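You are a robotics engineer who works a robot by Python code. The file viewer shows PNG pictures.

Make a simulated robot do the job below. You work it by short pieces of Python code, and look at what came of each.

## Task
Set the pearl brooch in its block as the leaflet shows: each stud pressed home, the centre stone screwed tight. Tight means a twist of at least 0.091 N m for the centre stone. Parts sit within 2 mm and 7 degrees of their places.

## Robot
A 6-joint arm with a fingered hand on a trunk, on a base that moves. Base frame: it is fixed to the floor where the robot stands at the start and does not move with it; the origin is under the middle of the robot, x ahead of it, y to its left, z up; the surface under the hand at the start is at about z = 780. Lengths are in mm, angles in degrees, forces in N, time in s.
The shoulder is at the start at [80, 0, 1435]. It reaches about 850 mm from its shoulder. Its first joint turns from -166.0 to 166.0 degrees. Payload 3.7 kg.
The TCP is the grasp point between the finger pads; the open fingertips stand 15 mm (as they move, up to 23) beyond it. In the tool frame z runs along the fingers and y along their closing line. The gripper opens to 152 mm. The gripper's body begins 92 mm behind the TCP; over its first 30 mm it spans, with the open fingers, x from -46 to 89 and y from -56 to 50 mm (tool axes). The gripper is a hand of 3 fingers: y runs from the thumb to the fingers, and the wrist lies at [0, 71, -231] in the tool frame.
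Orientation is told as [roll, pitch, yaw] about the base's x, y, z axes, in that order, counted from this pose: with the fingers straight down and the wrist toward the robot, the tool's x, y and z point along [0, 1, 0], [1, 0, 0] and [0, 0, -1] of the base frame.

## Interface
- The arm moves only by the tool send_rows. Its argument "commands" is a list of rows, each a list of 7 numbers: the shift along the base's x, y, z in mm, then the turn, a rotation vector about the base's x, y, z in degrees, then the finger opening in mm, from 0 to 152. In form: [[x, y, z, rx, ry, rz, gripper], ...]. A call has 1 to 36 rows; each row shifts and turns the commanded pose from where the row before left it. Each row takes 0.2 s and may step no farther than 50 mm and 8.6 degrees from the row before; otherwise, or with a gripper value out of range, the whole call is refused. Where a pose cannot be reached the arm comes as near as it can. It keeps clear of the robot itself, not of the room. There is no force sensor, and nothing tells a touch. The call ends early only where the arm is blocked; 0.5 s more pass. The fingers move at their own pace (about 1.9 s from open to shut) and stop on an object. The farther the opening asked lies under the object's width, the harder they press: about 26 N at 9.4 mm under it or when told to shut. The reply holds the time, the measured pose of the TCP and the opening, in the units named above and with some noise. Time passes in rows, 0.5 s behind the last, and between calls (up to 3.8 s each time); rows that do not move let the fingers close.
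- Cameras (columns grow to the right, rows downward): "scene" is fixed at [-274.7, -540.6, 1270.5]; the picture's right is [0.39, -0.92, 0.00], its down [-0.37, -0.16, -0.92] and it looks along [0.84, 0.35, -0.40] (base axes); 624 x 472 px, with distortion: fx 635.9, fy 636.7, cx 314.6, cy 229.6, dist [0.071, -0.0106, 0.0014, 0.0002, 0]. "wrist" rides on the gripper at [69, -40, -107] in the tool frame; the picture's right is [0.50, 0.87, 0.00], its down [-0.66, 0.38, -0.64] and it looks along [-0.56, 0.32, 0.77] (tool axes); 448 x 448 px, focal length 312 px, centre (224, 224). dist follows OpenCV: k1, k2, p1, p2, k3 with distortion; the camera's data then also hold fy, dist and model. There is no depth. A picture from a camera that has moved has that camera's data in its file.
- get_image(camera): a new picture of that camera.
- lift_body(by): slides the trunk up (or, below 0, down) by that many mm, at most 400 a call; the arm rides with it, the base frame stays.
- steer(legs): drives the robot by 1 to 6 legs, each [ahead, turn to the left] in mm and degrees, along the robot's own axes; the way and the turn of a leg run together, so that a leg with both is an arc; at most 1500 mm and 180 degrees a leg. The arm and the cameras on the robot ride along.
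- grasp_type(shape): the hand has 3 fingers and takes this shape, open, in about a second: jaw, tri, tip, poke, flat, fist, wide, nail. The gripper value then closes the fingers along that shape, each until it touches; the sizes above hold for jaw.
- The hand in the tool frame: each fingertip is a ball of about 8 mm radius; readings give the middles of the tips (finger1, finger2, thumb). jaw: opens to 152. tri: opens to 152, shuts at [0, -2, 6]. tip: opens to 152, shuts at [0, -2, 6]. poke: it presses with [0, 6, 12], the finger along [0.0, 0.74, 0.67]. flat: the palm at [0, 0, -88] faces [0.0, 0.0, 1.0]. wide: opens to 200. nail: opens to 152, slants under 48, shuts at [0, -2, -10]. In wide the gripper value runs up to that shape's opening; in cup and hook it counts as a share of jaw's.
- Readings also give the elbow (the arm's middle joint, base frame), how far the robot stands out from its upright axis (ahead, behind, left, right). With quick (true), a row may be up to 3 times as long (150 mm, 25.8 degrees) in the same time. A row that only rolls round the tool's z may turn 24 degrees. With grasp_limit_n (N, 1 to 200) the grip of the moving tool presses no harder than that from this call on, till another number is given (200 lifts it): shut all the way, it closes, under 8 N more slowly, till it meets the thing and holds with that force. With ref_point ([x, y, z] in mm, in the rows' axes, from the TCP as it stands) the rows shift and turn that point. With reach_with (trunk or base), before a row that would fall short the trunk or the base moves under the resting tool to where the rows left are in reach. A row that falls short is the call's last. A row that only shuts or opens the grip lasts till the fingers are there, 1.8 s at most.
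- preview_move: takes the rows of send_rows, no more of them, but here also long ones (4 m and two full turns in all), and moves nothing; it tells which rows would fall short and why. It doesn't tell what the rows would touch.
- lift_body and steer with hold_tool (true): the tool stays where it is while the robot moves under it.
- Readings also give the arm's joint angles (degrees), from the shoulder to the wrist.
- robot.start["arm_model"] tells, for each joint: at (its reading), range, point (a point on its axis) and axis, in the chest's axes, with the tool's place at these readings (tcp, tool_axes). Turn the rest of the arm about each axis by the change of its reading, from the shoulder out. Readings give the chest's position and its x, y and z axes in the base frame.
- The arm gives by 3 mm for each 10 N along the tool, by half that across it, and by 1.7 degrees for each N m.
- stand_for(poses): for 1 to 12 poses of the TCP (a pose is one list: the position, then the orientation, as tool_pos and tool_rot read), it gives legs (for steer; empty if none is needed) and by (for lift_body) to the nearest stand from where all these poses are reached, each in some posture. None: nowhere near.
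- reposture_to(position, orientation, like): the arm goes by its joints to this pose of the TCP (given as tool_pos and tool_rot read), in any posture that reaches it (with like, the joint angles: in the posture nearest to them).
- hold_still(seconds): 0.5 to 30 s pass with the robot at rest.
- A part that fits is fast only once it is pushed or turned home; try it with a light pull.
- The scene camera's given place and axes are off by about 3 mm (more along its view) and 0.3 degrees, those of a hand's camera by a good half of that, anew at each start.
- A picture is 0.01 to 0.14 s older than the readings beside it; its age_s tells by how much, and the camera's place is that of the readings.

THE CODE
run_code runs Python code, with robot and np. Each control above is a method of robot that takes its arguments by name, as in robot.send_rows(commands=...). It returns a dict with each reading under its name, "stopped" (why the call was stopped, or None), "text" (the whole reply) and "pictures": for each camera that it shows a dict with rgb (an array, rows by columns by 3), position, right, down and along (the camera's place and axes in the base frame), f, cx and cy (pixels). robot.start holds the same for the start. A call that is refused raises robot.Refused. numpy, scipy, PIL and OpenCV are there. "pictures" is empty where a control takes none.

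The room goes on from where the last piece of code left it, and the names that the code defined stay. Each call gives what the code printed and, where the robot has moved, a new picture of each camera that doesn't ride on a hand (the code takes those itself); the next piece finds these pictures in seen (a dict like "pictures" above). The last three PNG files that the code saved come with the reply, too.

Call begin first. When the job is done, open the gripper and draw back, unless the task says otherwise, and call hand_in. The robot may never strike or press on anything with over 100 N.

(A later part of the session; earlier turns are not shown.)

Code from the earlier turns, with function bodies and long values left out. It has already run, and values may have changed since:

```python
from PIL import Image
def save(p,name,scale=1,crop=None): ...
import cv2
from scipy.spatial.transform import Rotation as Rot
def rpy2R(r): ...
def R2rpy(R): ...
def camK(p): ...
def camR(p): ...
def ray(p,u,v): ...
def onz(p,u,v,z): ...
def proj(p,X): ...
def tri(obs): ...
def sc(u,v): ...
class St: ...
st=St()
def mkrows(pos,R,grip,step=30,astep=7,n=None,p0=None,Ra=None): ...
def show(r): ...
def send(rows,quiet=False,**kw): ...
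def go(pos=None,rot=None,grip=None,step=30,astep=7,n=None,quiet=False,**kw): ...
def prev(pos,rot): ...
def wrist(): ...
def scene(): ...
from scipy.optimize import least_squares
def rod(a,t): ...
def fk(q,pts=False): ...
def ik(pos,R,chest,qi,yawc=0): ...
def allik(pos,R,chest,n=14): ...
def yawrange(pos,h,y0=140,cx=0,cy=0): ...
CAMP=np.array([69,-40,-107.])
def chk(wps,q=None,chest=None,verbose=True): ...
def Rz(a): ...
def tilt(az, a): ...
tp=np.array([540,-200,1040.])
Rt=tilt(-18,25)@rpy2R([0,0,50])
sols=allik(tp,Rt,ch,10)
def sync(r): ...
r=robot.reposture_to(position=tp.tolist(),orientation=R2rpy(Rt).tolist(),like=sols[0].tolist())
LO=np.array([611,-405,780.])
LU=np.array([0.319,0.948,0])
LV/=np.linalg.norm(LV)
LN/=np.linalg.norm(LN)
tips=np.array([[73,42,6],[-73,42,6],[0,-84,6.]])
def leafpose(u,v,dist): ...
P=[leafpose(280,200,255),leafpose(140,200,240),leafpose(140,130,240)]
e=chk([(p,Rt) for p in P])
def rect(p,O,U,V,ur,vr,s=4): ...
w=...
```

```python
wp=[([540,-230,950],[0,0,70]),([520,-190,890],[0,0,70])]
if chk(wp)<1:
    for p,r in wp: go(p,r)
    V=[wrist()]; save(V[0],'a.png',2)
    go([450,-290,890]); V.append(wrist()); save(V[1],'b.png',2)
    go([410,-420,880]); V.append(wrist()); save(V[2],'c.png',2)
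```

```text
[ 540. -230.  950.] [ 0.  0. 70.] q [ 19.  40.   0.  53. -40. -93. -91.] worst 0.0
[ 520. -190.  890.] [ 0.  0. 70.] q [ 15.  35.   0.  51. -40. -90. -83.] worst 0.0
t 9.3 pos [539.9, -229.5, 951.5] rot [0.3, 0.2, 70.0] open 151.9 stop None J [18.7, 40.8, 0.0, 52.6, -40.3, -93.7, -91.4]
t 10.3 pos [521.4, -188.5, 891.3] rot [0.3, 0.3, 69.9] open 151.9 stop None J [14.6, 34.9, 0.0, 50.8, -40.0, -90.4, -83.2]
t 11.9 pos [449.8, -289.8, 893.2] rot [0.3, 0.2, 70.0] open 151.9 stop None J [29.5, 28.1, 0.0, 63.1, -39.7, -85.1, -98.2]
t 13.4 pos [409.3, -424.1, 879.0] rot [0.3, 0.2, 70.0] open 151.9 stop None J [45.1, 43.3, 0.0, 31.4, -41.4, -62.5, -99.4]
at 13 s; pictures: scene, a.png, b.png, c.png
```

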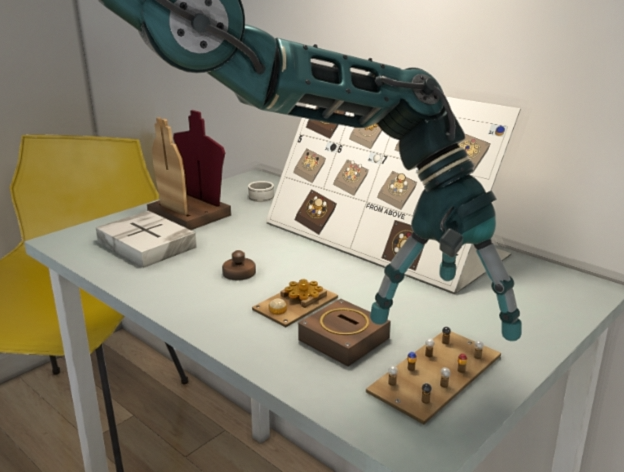

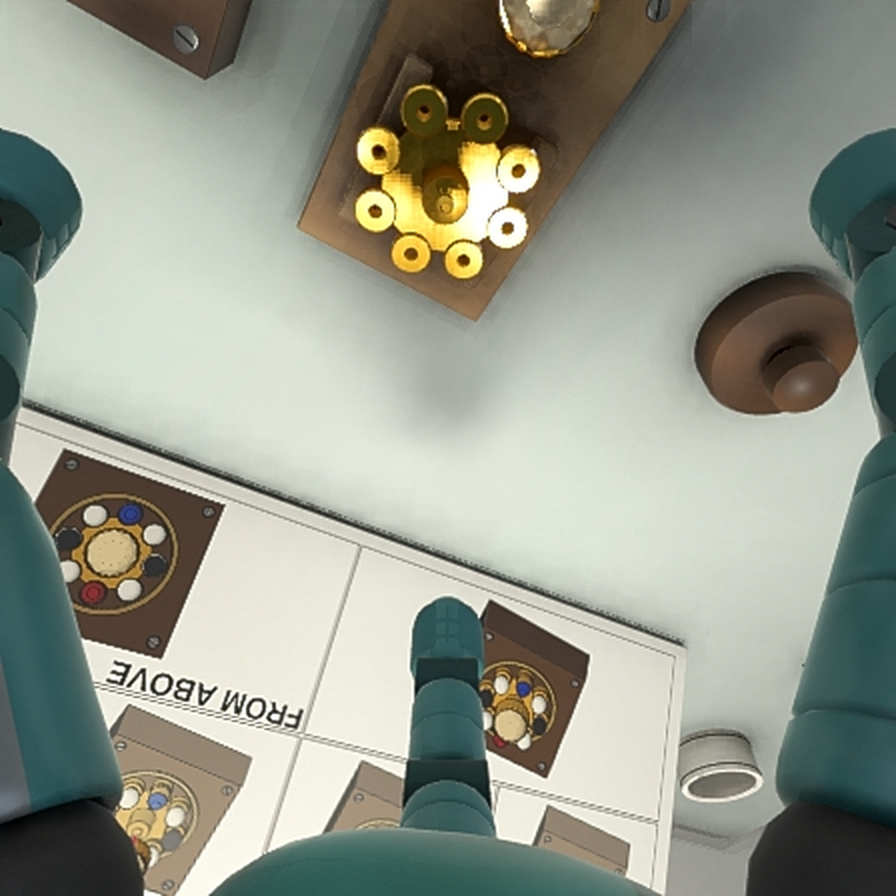

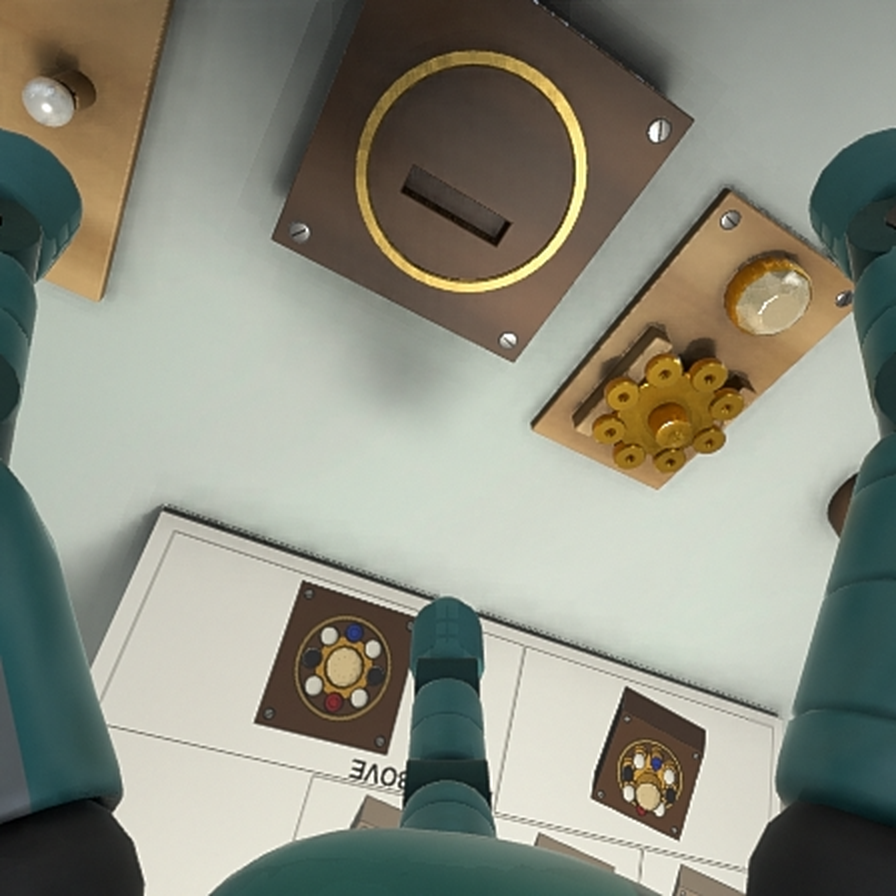

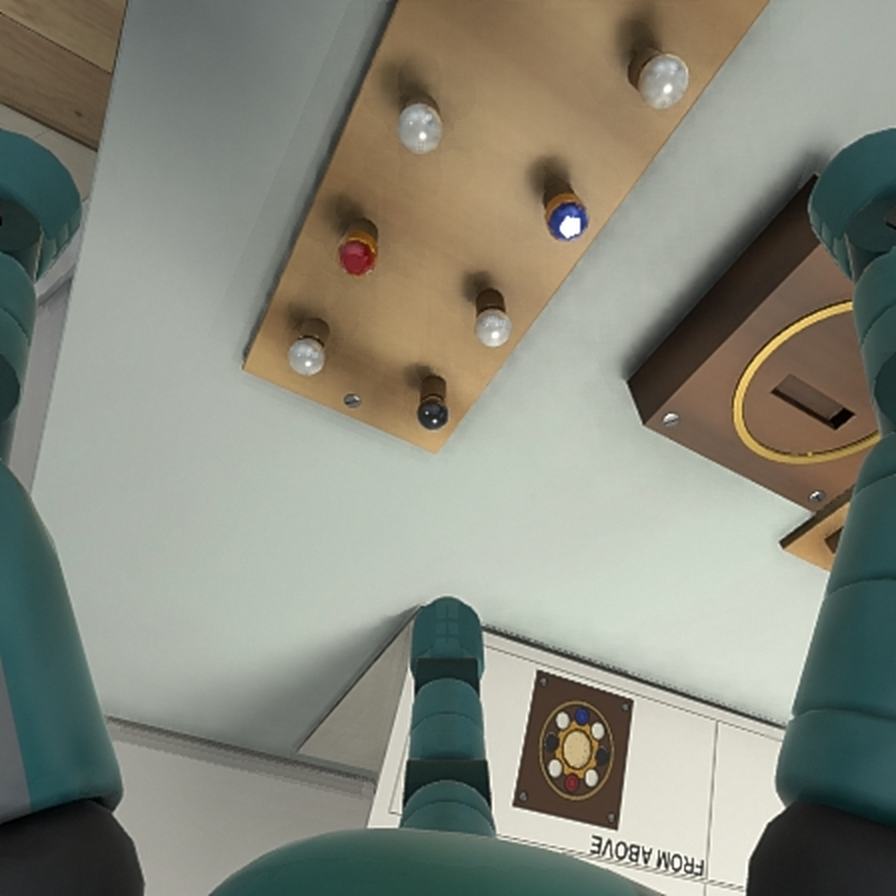

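```python
A=[]
for i in range(8):
    r=robot.hold_still(seconds=0.5); w=wrist()
    A.append(np.r_[r['tool_pos'],r['tool_rot'],w['position'],r['joint angles'],r['chest position']])
A=np.array(A);print(A[:,:9]);print(A.std(0));print(A.mean(0)[:6],st.pos,R2rpy(st.R))
print(r['text'])
R=rpy2R(r['tool_rot']);print(R.T@(w['position']-r['tool_pos']),R.T@camR(w))
print(robot.get_image(camera='wrist')['text'],robot.get_image(camera='wrist')['taken'])
```

```text
[[ 409.4 -424.1  878.7    0.3    0.2   69.9  332.5 -434.7  986.3]
 [ 409.3 -421.1  877.5    0.3    0.2   69.9  331.1 -435.1  985.5]
 [ 409.4 -421.1  877.6    0.3    0.2   69.9  331.2 -435.   985.6]
 [ 409.4 -421.1  877.7    0.3    0.2   69.9  331.2 -435.   985.7]
 [ 409.4 -421.1  877.7    0.3    0.2   69.9  331.2 -435.   985.6]
 [ 409.4 -421.1  877.6    0.3    0.2   69.9  331.2 -435.   985.6]
 [ 409.4 -421.1  877.7    0.3    0.2   69.9  331.2 -435.   985.6]
 [ 409.4 -421.1  877.6    0.3    0.2   69.9  331.2 -435.   985.6]]
[0.03 0.99 0.36 0.   0.   0.   0.44 0.11 0.24 0.   0.07 0.   0.13 0.03 0.03 0.07 0.   0.09 0.  ]
[ 409.39 -421.47  877.76    0.3     0.2    69.9 ] [ 410. -420.  880.] [ 0.  0. 70.]
time_s: 17.5
tool_pos: [409.4, -421.1, 877.6]
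tool_rot: [0.3, 0.2, 69.9]
opening: 151.9
shape: jaw
fingertips: [[73.6, 43.1, 6.0], [-72.8, 42.2, 5.7], [-0.2, -84.7, 6.2]]
joint angles: [45.0, 43.0, 0.0, 32.0, -41.3, -62.7, -99.5]
elbow: [263.8, -183.8, 1210.4]
trunk travel left (down, up): [-795.0, 45.0]
robot x, y, heading: [1.0, -0.7, -0.0]
stands out: [502.0, 268.0, 304.0, 513.0]
chest position: [-0.1, 0.5, 1437.6]
chest axes: [[1.0, 0.0, 0.0], [0.0, 1.0, 0.0001], [0.0, -0.0001, 1.0]]
[  69.22  -40.3  -107.5 ] [[ 0.5  -0.66 -0.56]
 [ 0.87  0.38  0.32]
 [ 0.   -0.65  0.76]]
taken
at 17 s; pictures: scene
```

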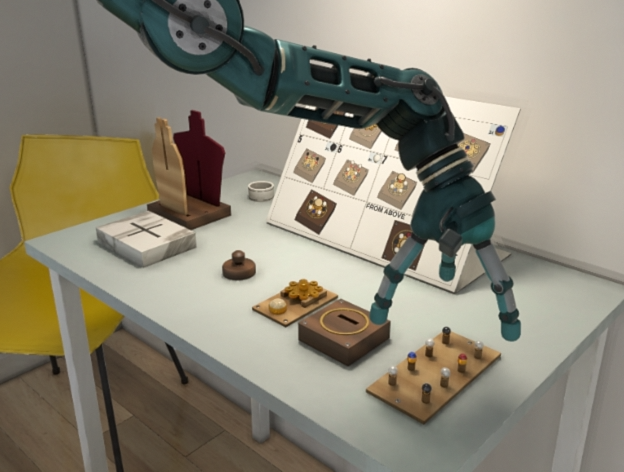

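```python
def settle(t=1.0):
    r=robot.hold_still(seconds=t); st.last=r; return r
def snap(t=1.0):
    r=settle(t); w=wrist(); w['tp']=np.array(r['tool_pos']); w['tr']=np.array(r['tool_rot']); w['tips']=np.array(r['fingertips']); w['op']=r['opening']; return w
go([430,-330,980],[0,0,70])
r=robot.lift_body(by=-60); sync(r); r=settle(); sync(r)
BC=np.array([423,-292,808.])
def viewpose(target,R,dist,px=(224,130)):
    # pose so that the target shows at pixel px at this distance
    Rc=np.array([[0.5,0.866,0],[-0.663,0.383,-0.643],[-0.557,0.321,0.766]]).T
    d=Rc@np.array([(px[0]-224)/312.4,(px[1]-224)/312.4,1]);d/=np.linalg.norm(d)
    return np.array(target)-R@(CAMP+d*dist)
views=[]
for yaw,t,az,dist,px in [(50,0,0,180,(224,120)),(70,0,0,230,(224,200)),(90,0,0,180,(224,120)),(110,0,0,220,(200,180)),(122,0,0,180,(224,120)),(90,-20,30,200,(224,200)),(90,20,30,200,(224,100)),(80,20,-60,200,(224,150)),(80,-15,-60,220,(224,150)),(70,0,0,280,(224,120))]:
    R=tilt(az,t)@rpy2R([0,0,yaw]);p=viewpose(BC,R,dist,px);views.append((p,R))
    print(np.round(p),'lowest tip',round((p+tips@R.T)[:,2].min()-8))
print(chk(views))
```

```text
t 19.0 pos [431.0, -328.6, 980.2] rot [0.3, 0.2, 69.9] open 151.9 stop None J [34.7, 29.7, 0.0, 79.8, -39.0, -95.9, -113.7]
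t 20.3 pos [430.1, -329.0, 922.5] rot [0.2, 0.3, 70.0] open 151.9 stop None J [34.8, 29.9, 0.0, 80.1, -39.0, -96.2, -114.1]
t 21.3 pos [430.0, -328.7, 921.1] rot [0.3, 0.2, 70.0] open 151.9 stop None J [34.8, 29.8, 0.0, 80.0, -39.0, -96.2, -114.0]
[ 436. -294.  868.] lowest tip 854
[ 370. -301.  888.] lowest tip 874
[ 435. -285.  868.] lowest tip 854
[ 387. -309.  887.] lowest tip 873
[ 429. -280.  868.] lowest tip 854
[ 409. -300.  873.] lowest tip 830
[ 412. -298.  892.] lowest tip 863
[ 401. -274.  875.] lowest tip 834
[ 417. -318.  895.] lowest tip 865
[ 400. -296.  961.] lowest tip 947
[ 436. -294.  868.] [ 0.  0. 50.] q [  31.   31.    0.   67.  -40. -102.  -88.] worst 0.0
[ 370. -301.  888.] [ 0.  0. 70.] q [  37.   17.    0.   93.  -38.  -95. -116.] worst 0.0
[ 435. -285.  868.] [ 0.  0. 90.] q [  31.   21.    0.   84.  -34.  -82. -123.] worst 0.0
[ 387. -309.  887.] [  0.   0. 110.] q [  41.   14.    0.   98.  -19.  -76. -152.] worst 0.0
[ 429. -280.  868.] [  0.   0. 122.] q [  35.   15.    0.   92.  -15.  -70. -157.] worst 0.0
[ 409. -300.  873.] [17. 10. 92.] q [  26.   25.    0.   72.  -51.  -86. -124.] worst 0.0
[ 412. -298.  892.] [-17. -10.  92.] q [  46.   15.    0.   98.  -10.  -80. -131.] worst 0.0
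[ 401. -274.  875.] [-13.  15.  78.] q [  25.    5.    0.  100.  -50.  -78. -102.] worst 0.0
[ 417. -318.  895.] [ 10. -11.  79.] q [  39.   35.    0.   67.  -29.  -94. -126.] worst 0.0
[ 400. -296.  961.] [ 0. -0. 70.] q [  34.   25.    0.   98.  -41. -107. -122.] worst 0.0
2.9927940048227454e-11
at 21 s; pictures: scene
```

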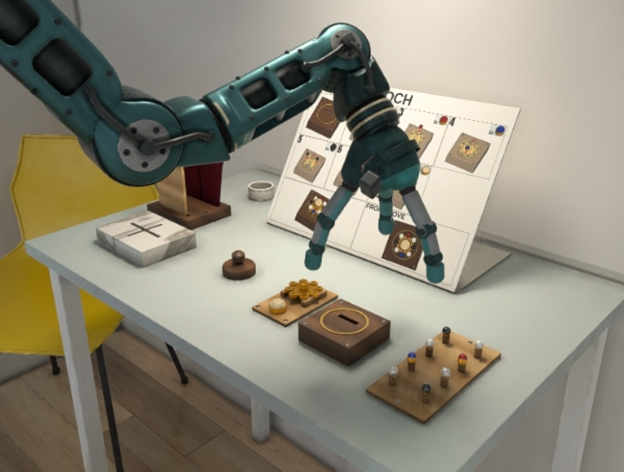

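```python
CV=[];CS=[]
for i,(p,R) in enumerate(views):
    p=p+np.array([0,0,15 if i in(5,7) else 0])
    go(p,R,quiet=True); w=snap(1.5); CV.append(w); CS.append(scene()); print(w['tp']-p, w['tr']-R2rpy(R))
def sheet(ims,cols,name):
    h,wd=ims[0].shape[:2];rows=(len(ims)+cols-1)//cols
    S=np.zeros((rows*h,cols*wd,3),np.uint8)
    for i,im in enumerate(ims): S[i//cols*h:i//cols*h+h,i%cols*wd:i%cols*wd+wd]=im
    Image.fromarray(S).save(name)
def top(p,c,z,half=60,s=4):
    # top view: +x up, +y left
    return rect(p,[c[0],c[1],z],[0,1,0],[1,0,0],(half,-half),(half,-half),s)
sheet([np.asarray(w['rgb']) for w in CV],4,'a.png')
sheet([top(w,BC,808,64,3) for w in CV],4,'b.png')
```

```text
[-1.64 -0.09 -0.26] [-0.1 -0.1  0.1]
[-1.6  -0.15 -0.08] [-0.1 -0.2 -0.1]
[-0.67 -0.56 -1.66] [-0.4 -0.1 -0.1]
[1.01 0.13 0.85] [ 0.1  0.  -0.1]
[0.27 1.07 2.14] [0.1 0.  0.1]
[ 0.53  0.63 -0.19] [ 0.1  -0.05 -0.02]
[-0.18 -0.02 -0.35] [-0.1   0.05  0.28]
[1.03 0.37 0.  ] [ 0.17 -0.19  0.16]
[ 0.52  0.55 -1.54] [-0.07 -0.36  0.18]
[ 1.9   0.36 -0.44] [0.1 0.  0.3]
at 48 s; pictures: scene, a.png, b.png
```

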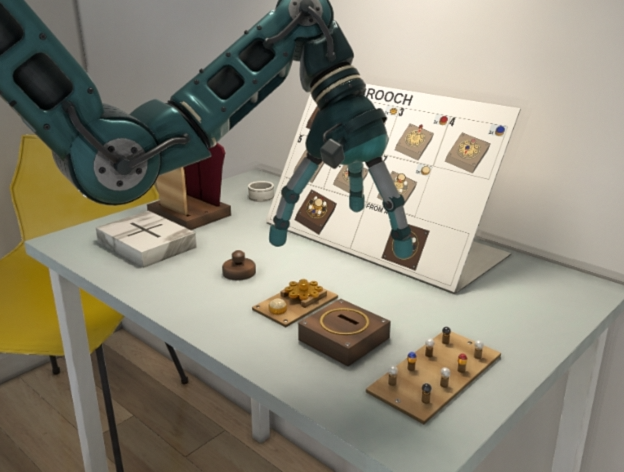

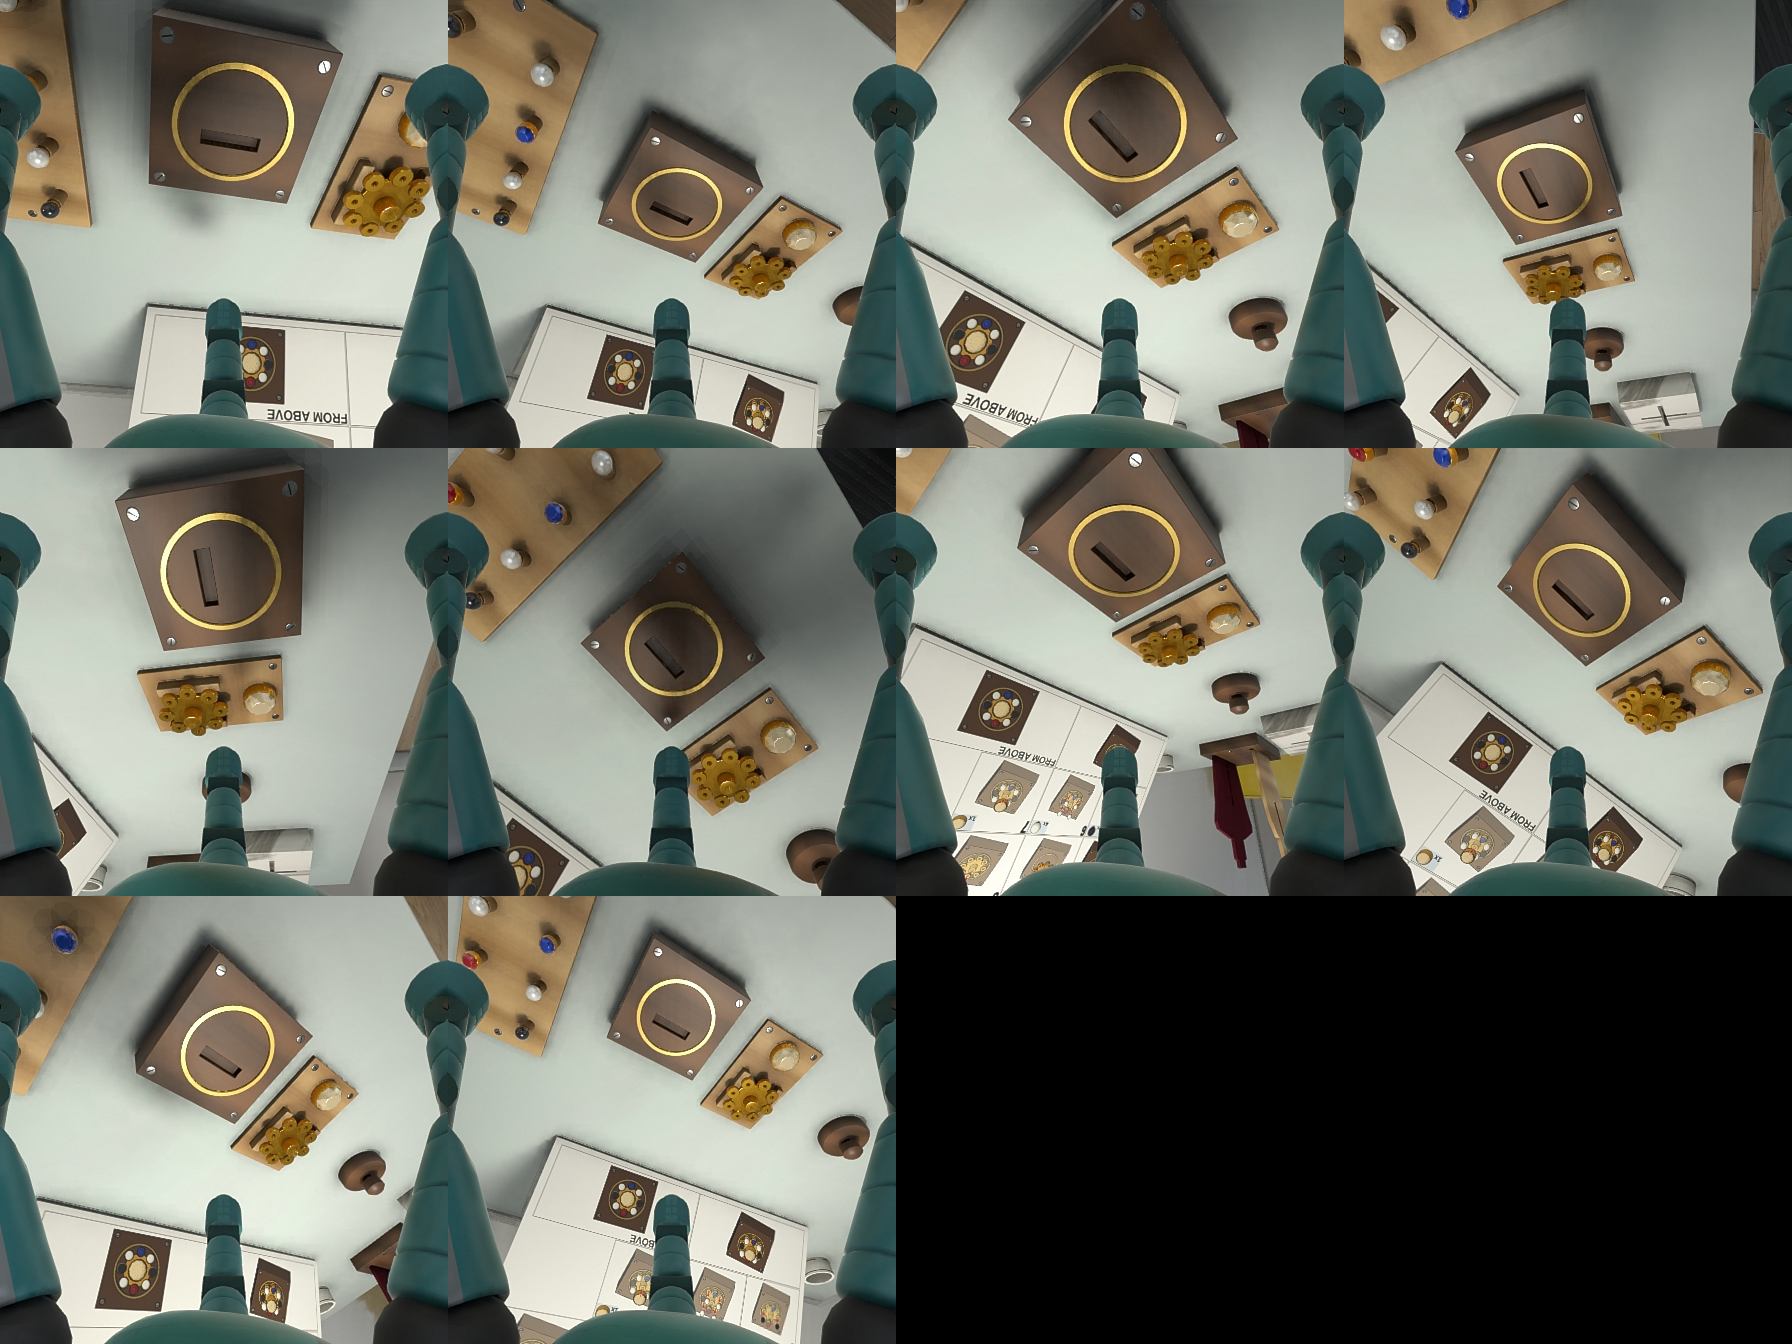

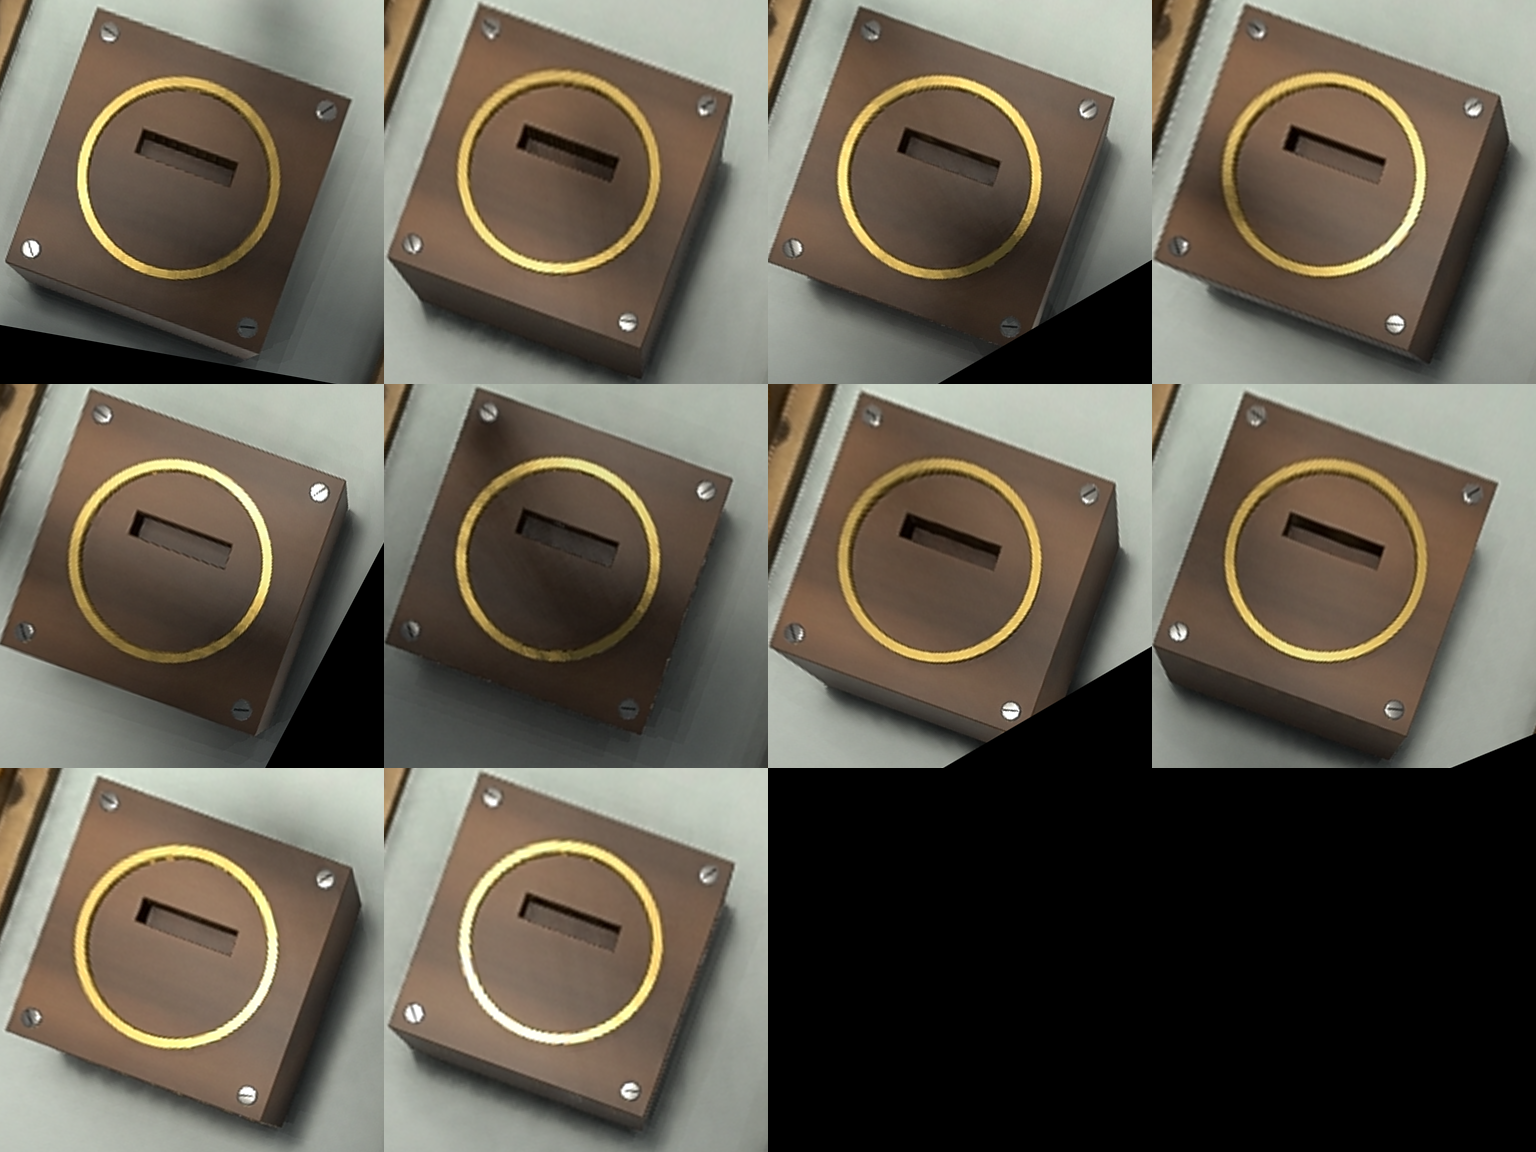

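```python
from scipy import ndimage as ndi
def t2w(c,half,s,u,v,z): return np.array([c[0]+half-v/s,c[1]+half-u/s,z])
scr0=[t2w(BC,64,3,u,v,808) for u,v in [(105,30),(323,108),(244,326),(28,246)]]
OBS=[]
def findscrew(w,X):
    im=top(w,X,X[2],8,8).astype(float)
    if (im.sum(2)<3).mean()>0.02: return None
    sat=(im[...,0]-im[...,2])/(im.sum(2)+10)
    yy,xx=np.mgrid[:128,:128]
    best=None
    k=np.zeros((81,81));ky,kx=np.mgrid[-40:41,-40:41];rr=np.hypot(kx,ky)/8
    k=-1.*(rr<3.0)/(rr<3.0).sum()+1.*((rr>3.2)&(rr<4.6))/((rr>3.2)&(rr<4.6)).sum()
    sc_=cv2.filter2D(sat,-1,k);sc_[np.hypot(xx-64,yy-64)>24]=-9
    v,u=np.unravel_index(sc_.argmax(),sc_.shape)
    return t2w(X,8,8,u,v,X[2])
def findring(w,c,z=808):
    im=top(w,c,z,42,6).astype(float);g=im[...,0]+im[...,1]-im[...,2]*0.8
    cc=np.array([252.,252.]);
    for it in range(3):
        P=[]
        for a in np.arange(0,360,5):
            rr=np.arange(27,38,0.1)*6;d=np.array([np.cos(np.radians(a)),np.sin(np.radians(a))])
            pr=ndi.map_coordinates(g,[cc[1]+rr*d[1],cc[0]+rr*d[0]],order=1)
            wt=np.clip(pr-(pr.max()+np.median(pr))/2,0,None);P.append(cc+d*(wt@rr)/wt.sum())
        P=np.array(P);f=least_squares(lambda x:np.hypot(*(P-x[:2]).T)-x[2],[*cc,190],loss='soft_l1');cc=f.x[:2]
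    return t2w(c,42,6,cc[0],cc[1],z),f.x[2]/6
for i,w in enumerate(CV):
    L=[]
    for j,X in enumerate(scr0):
        Y=findscrew(w,X)
        if Y is not None: OBS.append((i,j,proj(w,Y)[0])); L.append(Y[:2])
    c,r_=findring(w,np.mean(scr0,0)); OBS.append((i,4,proj(w,c)[0]))
    print(i,c,round(r_,2),np.mean(L,0),len(L))
    # leaflet dots
    for j,(u,v,col) in enumerate([(370-1040/4,190-504/4,0),(370-1040/4,190-647/4,2)]):
        X=LO+LU*u+LV*v; px=proj(w,X)[0]
        if not(10<px[0]<438 and 10<px[1]<410): continue
        im=rect(w,X,LU,LV,(-10,10),(-10,10),5).astype(float)
        m=(im[...,col]-im[...,1]*1.3-15).clip(0,25)
        if (m>10).sum()<1000: continue
        cy,cx=ndi.center_of_mass(m);OBS.append((i,5+j,proj(w,X+LU*(cx/5-10)+LV*(cy/5-10))[0]))
print([(o[0],o[1]) for o in OBS if o[1]>4])
def corr(w,x):
    w2=dict(w);Rc=camR(w);w2['position']=np.array(w['position'])+Rc@x[:3]
    Rn=Rc@Rot.from_rotvec(x[3:6],degrees=True).as_matrix();w2['right'],w2['down'],w2['along']=Rn.T
    if len(x)>6: w2['f']=w['f']+x[6];w2['cx']=w['cx']+x[7];w2['cy']=w['cy']+x[7]
    return w2
X0=np.array(scr0+[np.mean(scr0,0),LO+LU*110+LV*64,LO+LU*110+LV*28])
def res(x):
    P=x[8:].reshape(-1,3);C=[corr(w,x[:8]) for w in CV]
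    return np.r_[np.concatenate([proj(C[i],P[j])[0]-uv for i,j,uv in OBS]),x[:3]/2*.3,x[3:6]/.2*.3,x[6]/.3*.3,(x[7]+.5)/.1*.3]
f=least_squares(res,np.r_[np.zeros(8),X0.ravel()],loss='soft_l1',f_scale=.5)
print(f.x[:8]);print(f.x[8:].reshape(-1,3));rs=f.fun[:-8].reshape(-1,2);print(rs.std(0))
for i in range(10): print(i,np.array([r for r,o in zip(rs,OBS) if o[0]==i]).mean(0))
```

```text
0 [ 427.72 -287.36  808.  ] 32.18 [ 427.11 -287.33] 4
1 [ 429.84 -286.15  808.  ] 32.13 [ 428.71 -286.33] 4
2 [ 428.02 -285.01  808.  ] 32.3 [ 443.92 -277.58] 3
3 [ 428.93 -285.19  808.  ] 32.29 [ 428.18 -285.93] 4
4 [ 428.11 -284.67  808.  ] 32.32 [ 427.77 -285.21] 4
5 [ 428.67 -285.85  808.  ] 32.32 [ 428.18 -285.99] 4
6 [ 428.26 -285.12  808.  ] 32.29 [ 443.54 -278.  ] 3
7 [ 428.37 -285.79  808.  ] 32.09 [ 427.43 -285.58] 4
8 [ 427.48 -286.63  808.  ] 32.17 [ 426.99 -287.33] 4
9 [ 429.05 -286.87  808.  ] 32.14 [ 428.36 -286.93] 4
[(0, 5), (1, 5), (2, 5), (6, 5), (7, 5), (8, 5), (9, 5)]
[ 0.55 -1.51  1.25  0.33  0.1  -0.13 -0.11 -0.51]
[[ 475.05 -262.58  805.88]
 [ 449.57 -334.67  805.71]
 [ 377.11 -309.15  806.4 ]
 [ 402.8  -237.02  806.56]
 [ 426.09 -285.77  807.63]
 [ 671.94 -306.47  836.69]
 [ 679.38 -305.68  832.13]]
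[0.58 0.63]
0 [ 0.64 -0.01]
1 [-0.38 -0.81]
2 [-1.04 -0.38]
3 [0.57 0.25]
4 [ 0.36 -0.03]
5 [-0.03  0.28]
6 [-0.77 -0.06]
7 [-0.35  0.32]
8 [0.05 1.15]
9 [ 0.3  -0.36]
at 48 s; pictures: none, as the robot has not moved
```

```python
XC=f.x[:8].copy()
ims=[];sims=[]
go([400,-296,960],[0,0,90])
for sh in ['jaw','tip','nail']:
    r=robot.grasp_type(shape=sh); print(sh,r['opening'],r['fingertips'])
    for g in [30,12,0]:
        r=go(grip=g,quiet=True); w=snap(0.5); print(g,w['op'],w['tips'].tolist(),w['tp'])
        ims.append(np.asarray(w['rgb'])); s=scene(); u,v=proj(s,w['tp'])[0].astype(int)
        sims.append(cv2.resize(np.asarray(s['rgb'])[v-70:v+30,u-50:u+50],None,fx=4,fy=4,interpolation=cv2.INTER_CUBIC))
sheet(ims,3,'a.png');sheet(sims,3,'b.png')
```

```text
t 49.4 pos [401.1, -296.3, 960.2] rot [0.2, 0.0, 90.1] open 151.9 stop None J [35.0, 21.6, 0.0, 103.3, -32.2, -97.9, -137.5]
jaw 151.9 [[73.6, 43.1, 6.0], [-72.8, 42.2, 5.7], [-0.2, -84.7, 6.2]]
30 29.0 [[19.9, 11.3, 7.2], [-20.0, 11.5, 5.8], [-0.1, -23.3, 6.6]] [ 401.1 -296.2  960. ]
12 12.2 [[12.2, 7.5, 5.2], [-11.3, 6.6, 5.8], [0.2, -14.0, 5.6]] [ 401.1 -296.2  960. ]
0 0.0 [[6.1, 3.2, 6.1], [-5.8, 3.6, 5.7], [0.1, -6.6, 6.0]] [ 401.1 -296.2  960. ]
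tip 142.7 [[70.5, 40.9, 6.7], [-70.7, 41.2, 7.2], [0.0, -77.6, 9.0]]
30 30.5 [[20.0, 12.0, 5.9], [-19.5, 12.0, 6.2], [0.2, -22.8, 5.4]] [ 401.1 -296.2  960. ]
12 12.6 [[11.9, 6.8, 6.0], [-11.8, 6.6, 5.6], [-0.5, -14.1, 6.3]] [ 401.1 -296.2  960. ]
0 0.0 [[4.7, 3.3, 6.5], [-5.2, 2.6, 6.5], [-0.1, -6.1, 4.6]] [ 401.1 -296.2  960. ]
nail 139.5 [[64.9, 37.8, 8.8], [-65.2, 37.9, 9.1], [-0.3, -79.8, 6.3]]
30 30.9 [[19.8, 11.1, -9.1], [-20.5, 10.6, -10.5], [-0.6, -23.3, -10.9]] [ 401.1 -296.2  960. ]
12 11.2 [[12.1, 6.5, -9.9], [-12.2, 7.1, -10.1], [0.2, -14.5, -9.6]] [ 401.1 -296.2  960. ]
0 0.0 [[6.1, 3.4, -9.9], [-6.4, 3.1, -9.2], [-0.3, -5.3, -10.6]] [ 401.1 -296.2  960. ]
at 72 s; pictures: scene, a.png, b.png
```

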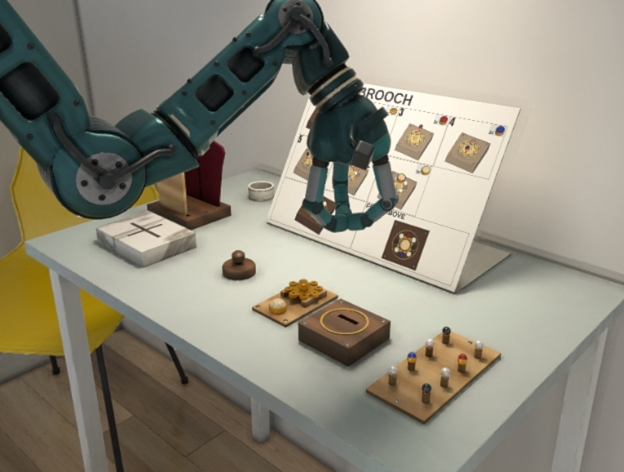

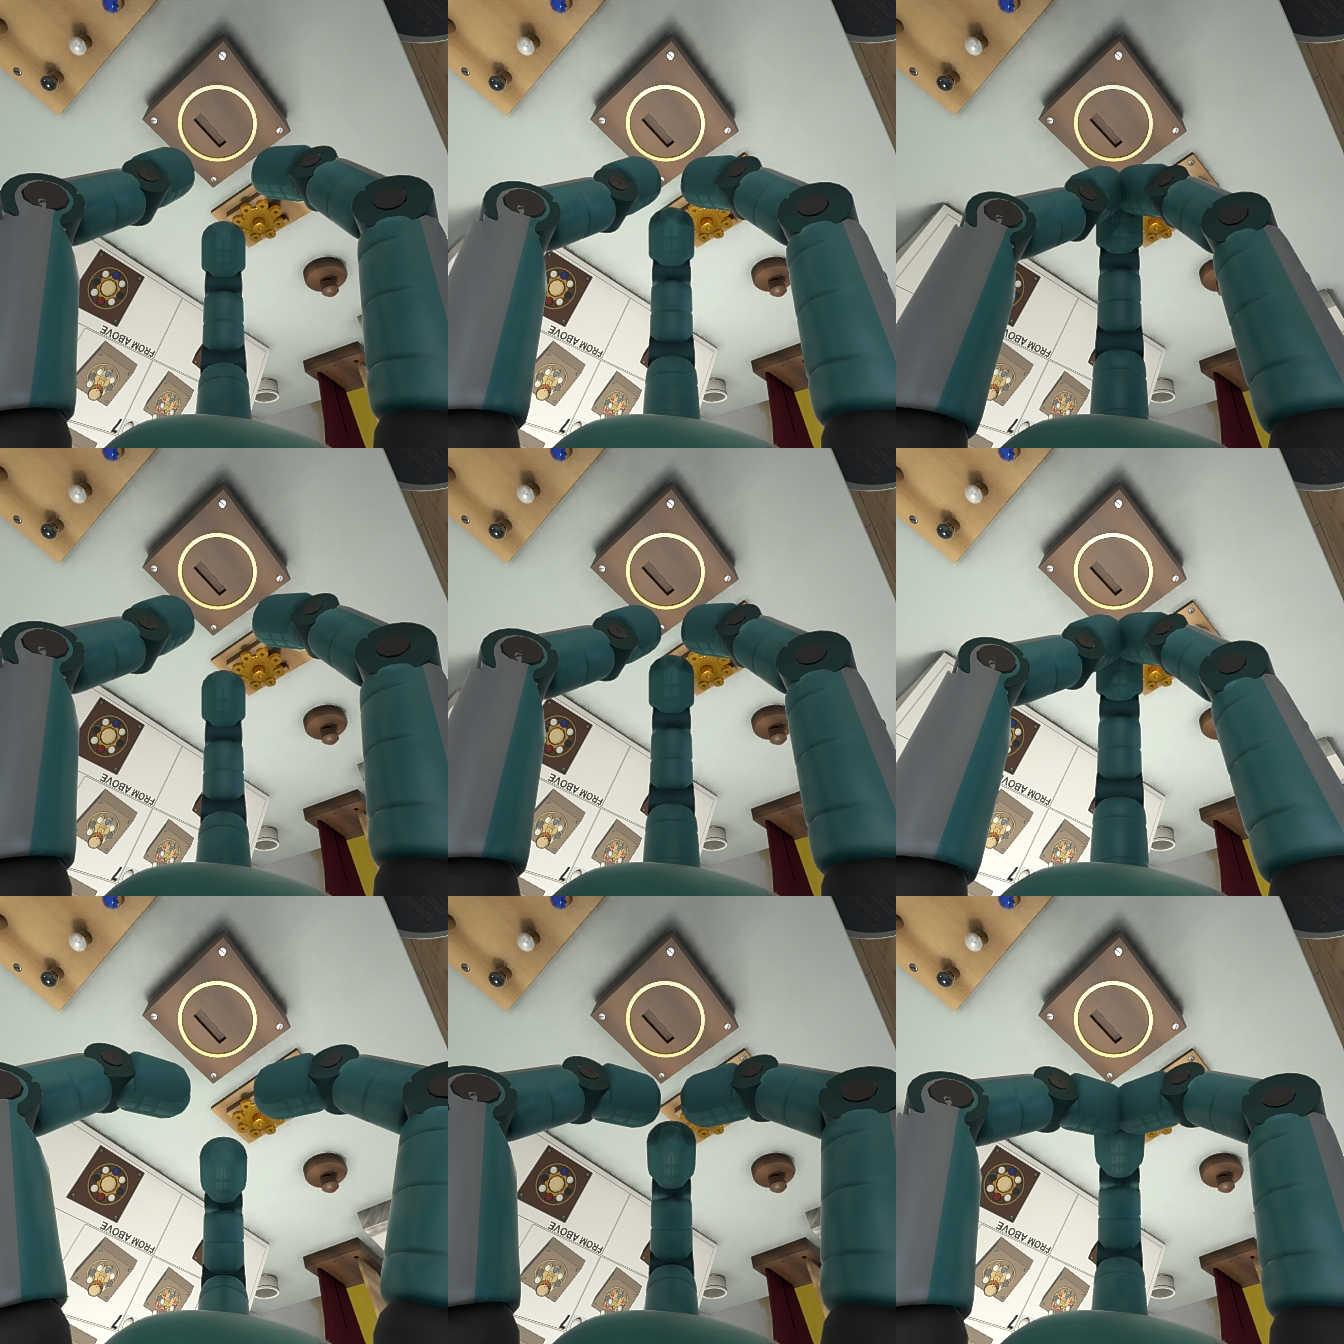

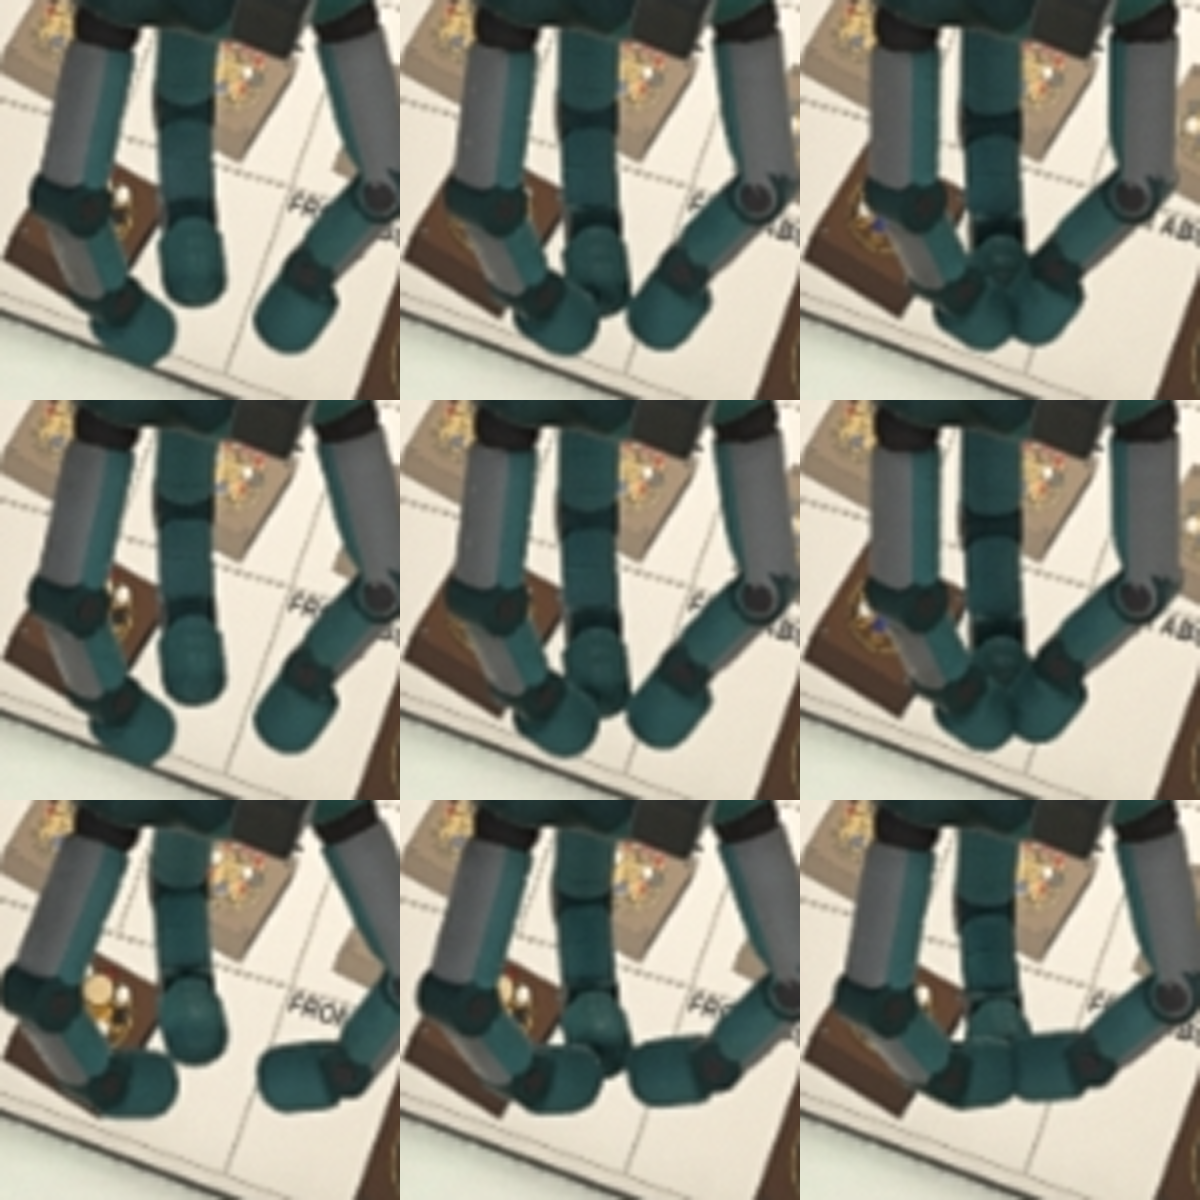

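```python
r=robot.grasp_type(shape='jaw'); st.grip=152; st.last=r
def snapc(t=1.0):
    w=snap(t); return corr(w,XC)
FC=np.array([497,-196,795.])
fv=[]
for yaw,t,az,dist,px in [(50,0,0,150,(224,150)),(85,0,0,150,(224,150)),(120,0,0,150,(224,150)),(50,25,-15,175,(224,190))]:
    R=tilt(az,t)@rpy2R([0,0,yaw]);p=viewpose(FC,R,dist,px);fv.append((p,R))
    print(np.round(p),'tips',np.round(p+tips@R.T).tolist(),'cam',np.round(p+R@CAMP))
print(chk(fv))
```

```text
[ 509. -198.  822.] tips [[480.0, -119.0, 816.0], [592.0, -213.0, 816.0], [455.0, -262.0, 816.0]] cam [ 431. -184.  929.]
[ 508. -191.  822.] tips [[439.0, -142.0, 816.0], [585.0, -155.0, 816.0], [501.0, -274.0, 816.0]] cam [ 436. -224.  929.]
[ 503. -185.  822.] tips [[419.0, -185.0, 816.0], [545.0, -112.0, 816.0], [545.0, -258.0, 816.0]] cam [ 463. -254.  929.]
[ 466. -189.  822.] tips [[444.0, -112.0, 797.0], [543.0, -202.0, 852.0], [417.0, -255.0, 802.0]] cam [ 351. -165.  886.]
[ 509. -198.  822.] [ 0.  0. 50.] q [ 17.  40.   0.  40. -36. -96. -65.] worst 0.0
[ 508. -191.  822.] [-0.  0. 85.] q [ 16.  28.   0.  62. -40. -83. -98.] worst 0.0
[ 503. -185.  822.] [  0.   0. 120.] q [  18.   19.    0.   76.  -28.  -66. -133.] worst 0.0
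[ 466. -189.  822.] [-23. -10.  52.] q [ 18.   9.   0.  89. -35. -90. -63.] worst 0.0
7.763777318006008e-12
at 73 s; pictures: scene
```

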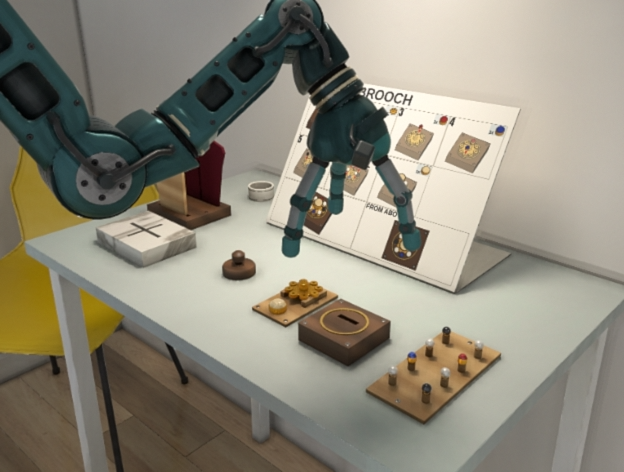

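```python
fv2=[(p+np.array([0,0,14]),R) for p,R in fv[:3]]
go([500,-196,900],[0,0,50],grip=80,quiet=True)
FV=[]
for p,R in fv2:
    go(p,R,quiet=True); FV.append(snapc(1.5))
sheet([cv2.resize(np.asarray(w['rgb'])[20:260,104:344],None,fx=3,fy=3,interpolation=cv2.INTER_CUBIC) for w in FV],3,'a.png')
sheet([top(w,FC,795,40,8) for w in FV],3,'b.png')
R=tilt(-15,48)@rpy2R([0,0,45]);pl=viewpose([497,-196,790],R,165,(224,120));Rl=R
print(pl,pl+R@CAMP,R2rpy(R))
chk([([500,-196,900],[0,0,50]),(pl+[0,0,50],R),(pl,R)])
```

```text
[ 476.04 -190.14  835.19] [ 347.64 -155.89  847.52] [-43.89 -21.81  53.88]
[ 500. -196.  900.] [ 0.  0. 50.] q [  17.   35.    0.   66.  -40. -113.  -79.] worst 0.0
[ 476. -190.  885.] [-44. -22.  54.] q [ 19.  -2.   0. 107. -33. -79. -51.] worst 0.0
[ 476. -190.  835.] [-44. -22.  54.] q [ 19.  -2.   0.  96. -34. -70. -44.] worst 0.0
at 83 s; pictures: scene, b.png
```

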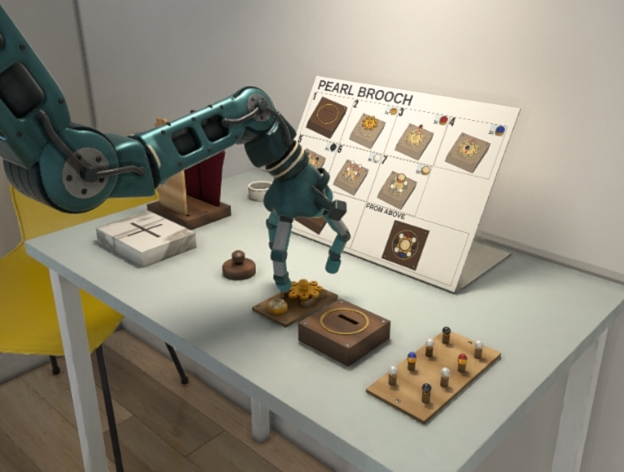

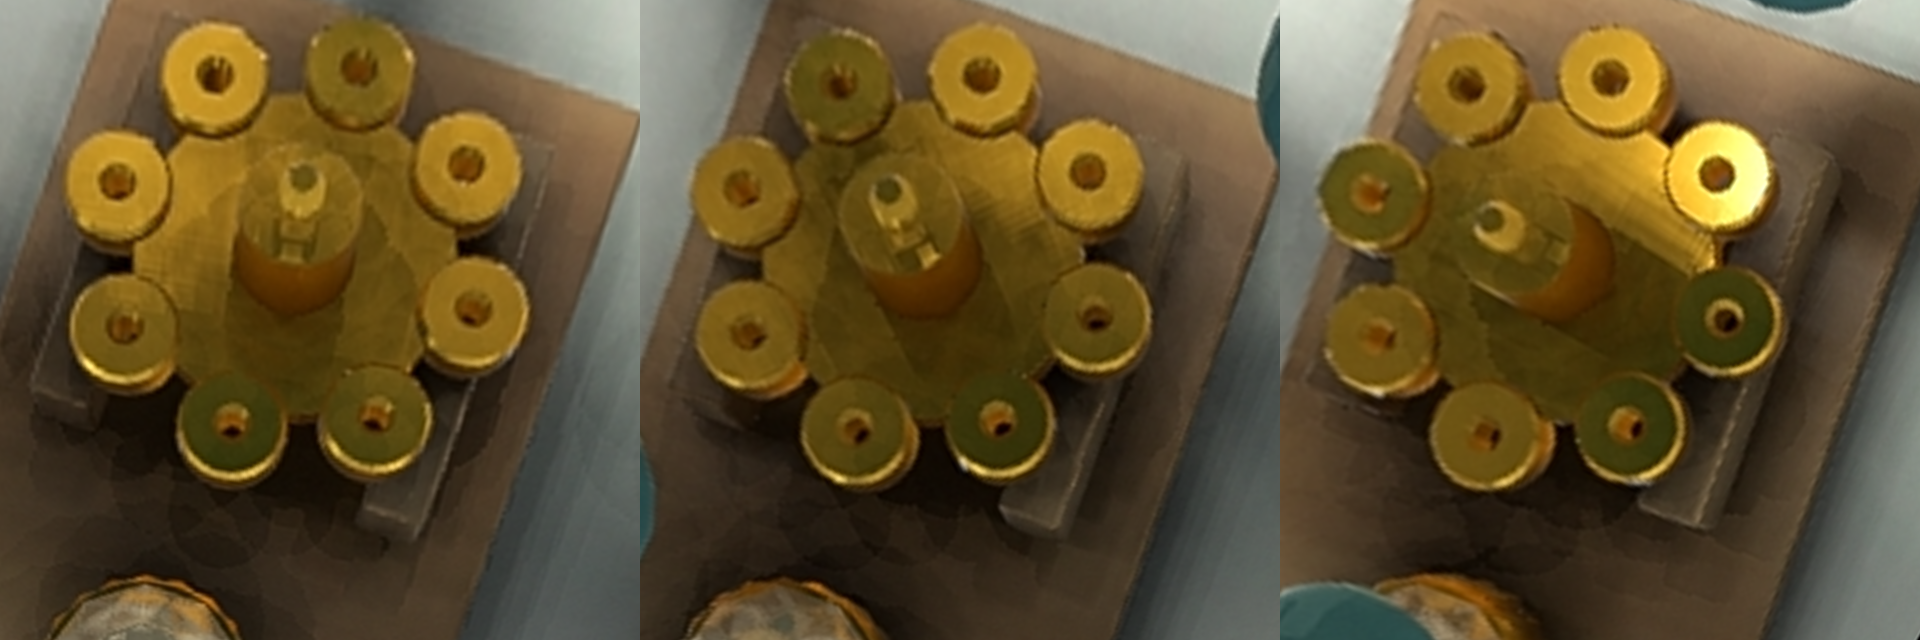

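```python
go([500,-196,900],[0,0,50],grip=50,quiet=True)
go(pl+[0,0,50],Rl,quiet=True); w1=snapc(0.5)
go(pl+[0,0,12],Rl,step=15); w2=snapc(1)
save(w2,'a.png',5,(124,40,324,220)); save(w1,'b.png',2)
```

```text
t 88.9 pos [476.3, -189.7, 848.0] rot [-43.8, -21.9, 53.9] open 49.0 stop None J [19.2, -2.4, 0.0, 99.2, -33.5, -72.3, -46.1]
at 90 s; pictures: scene, a.png, b.png
```

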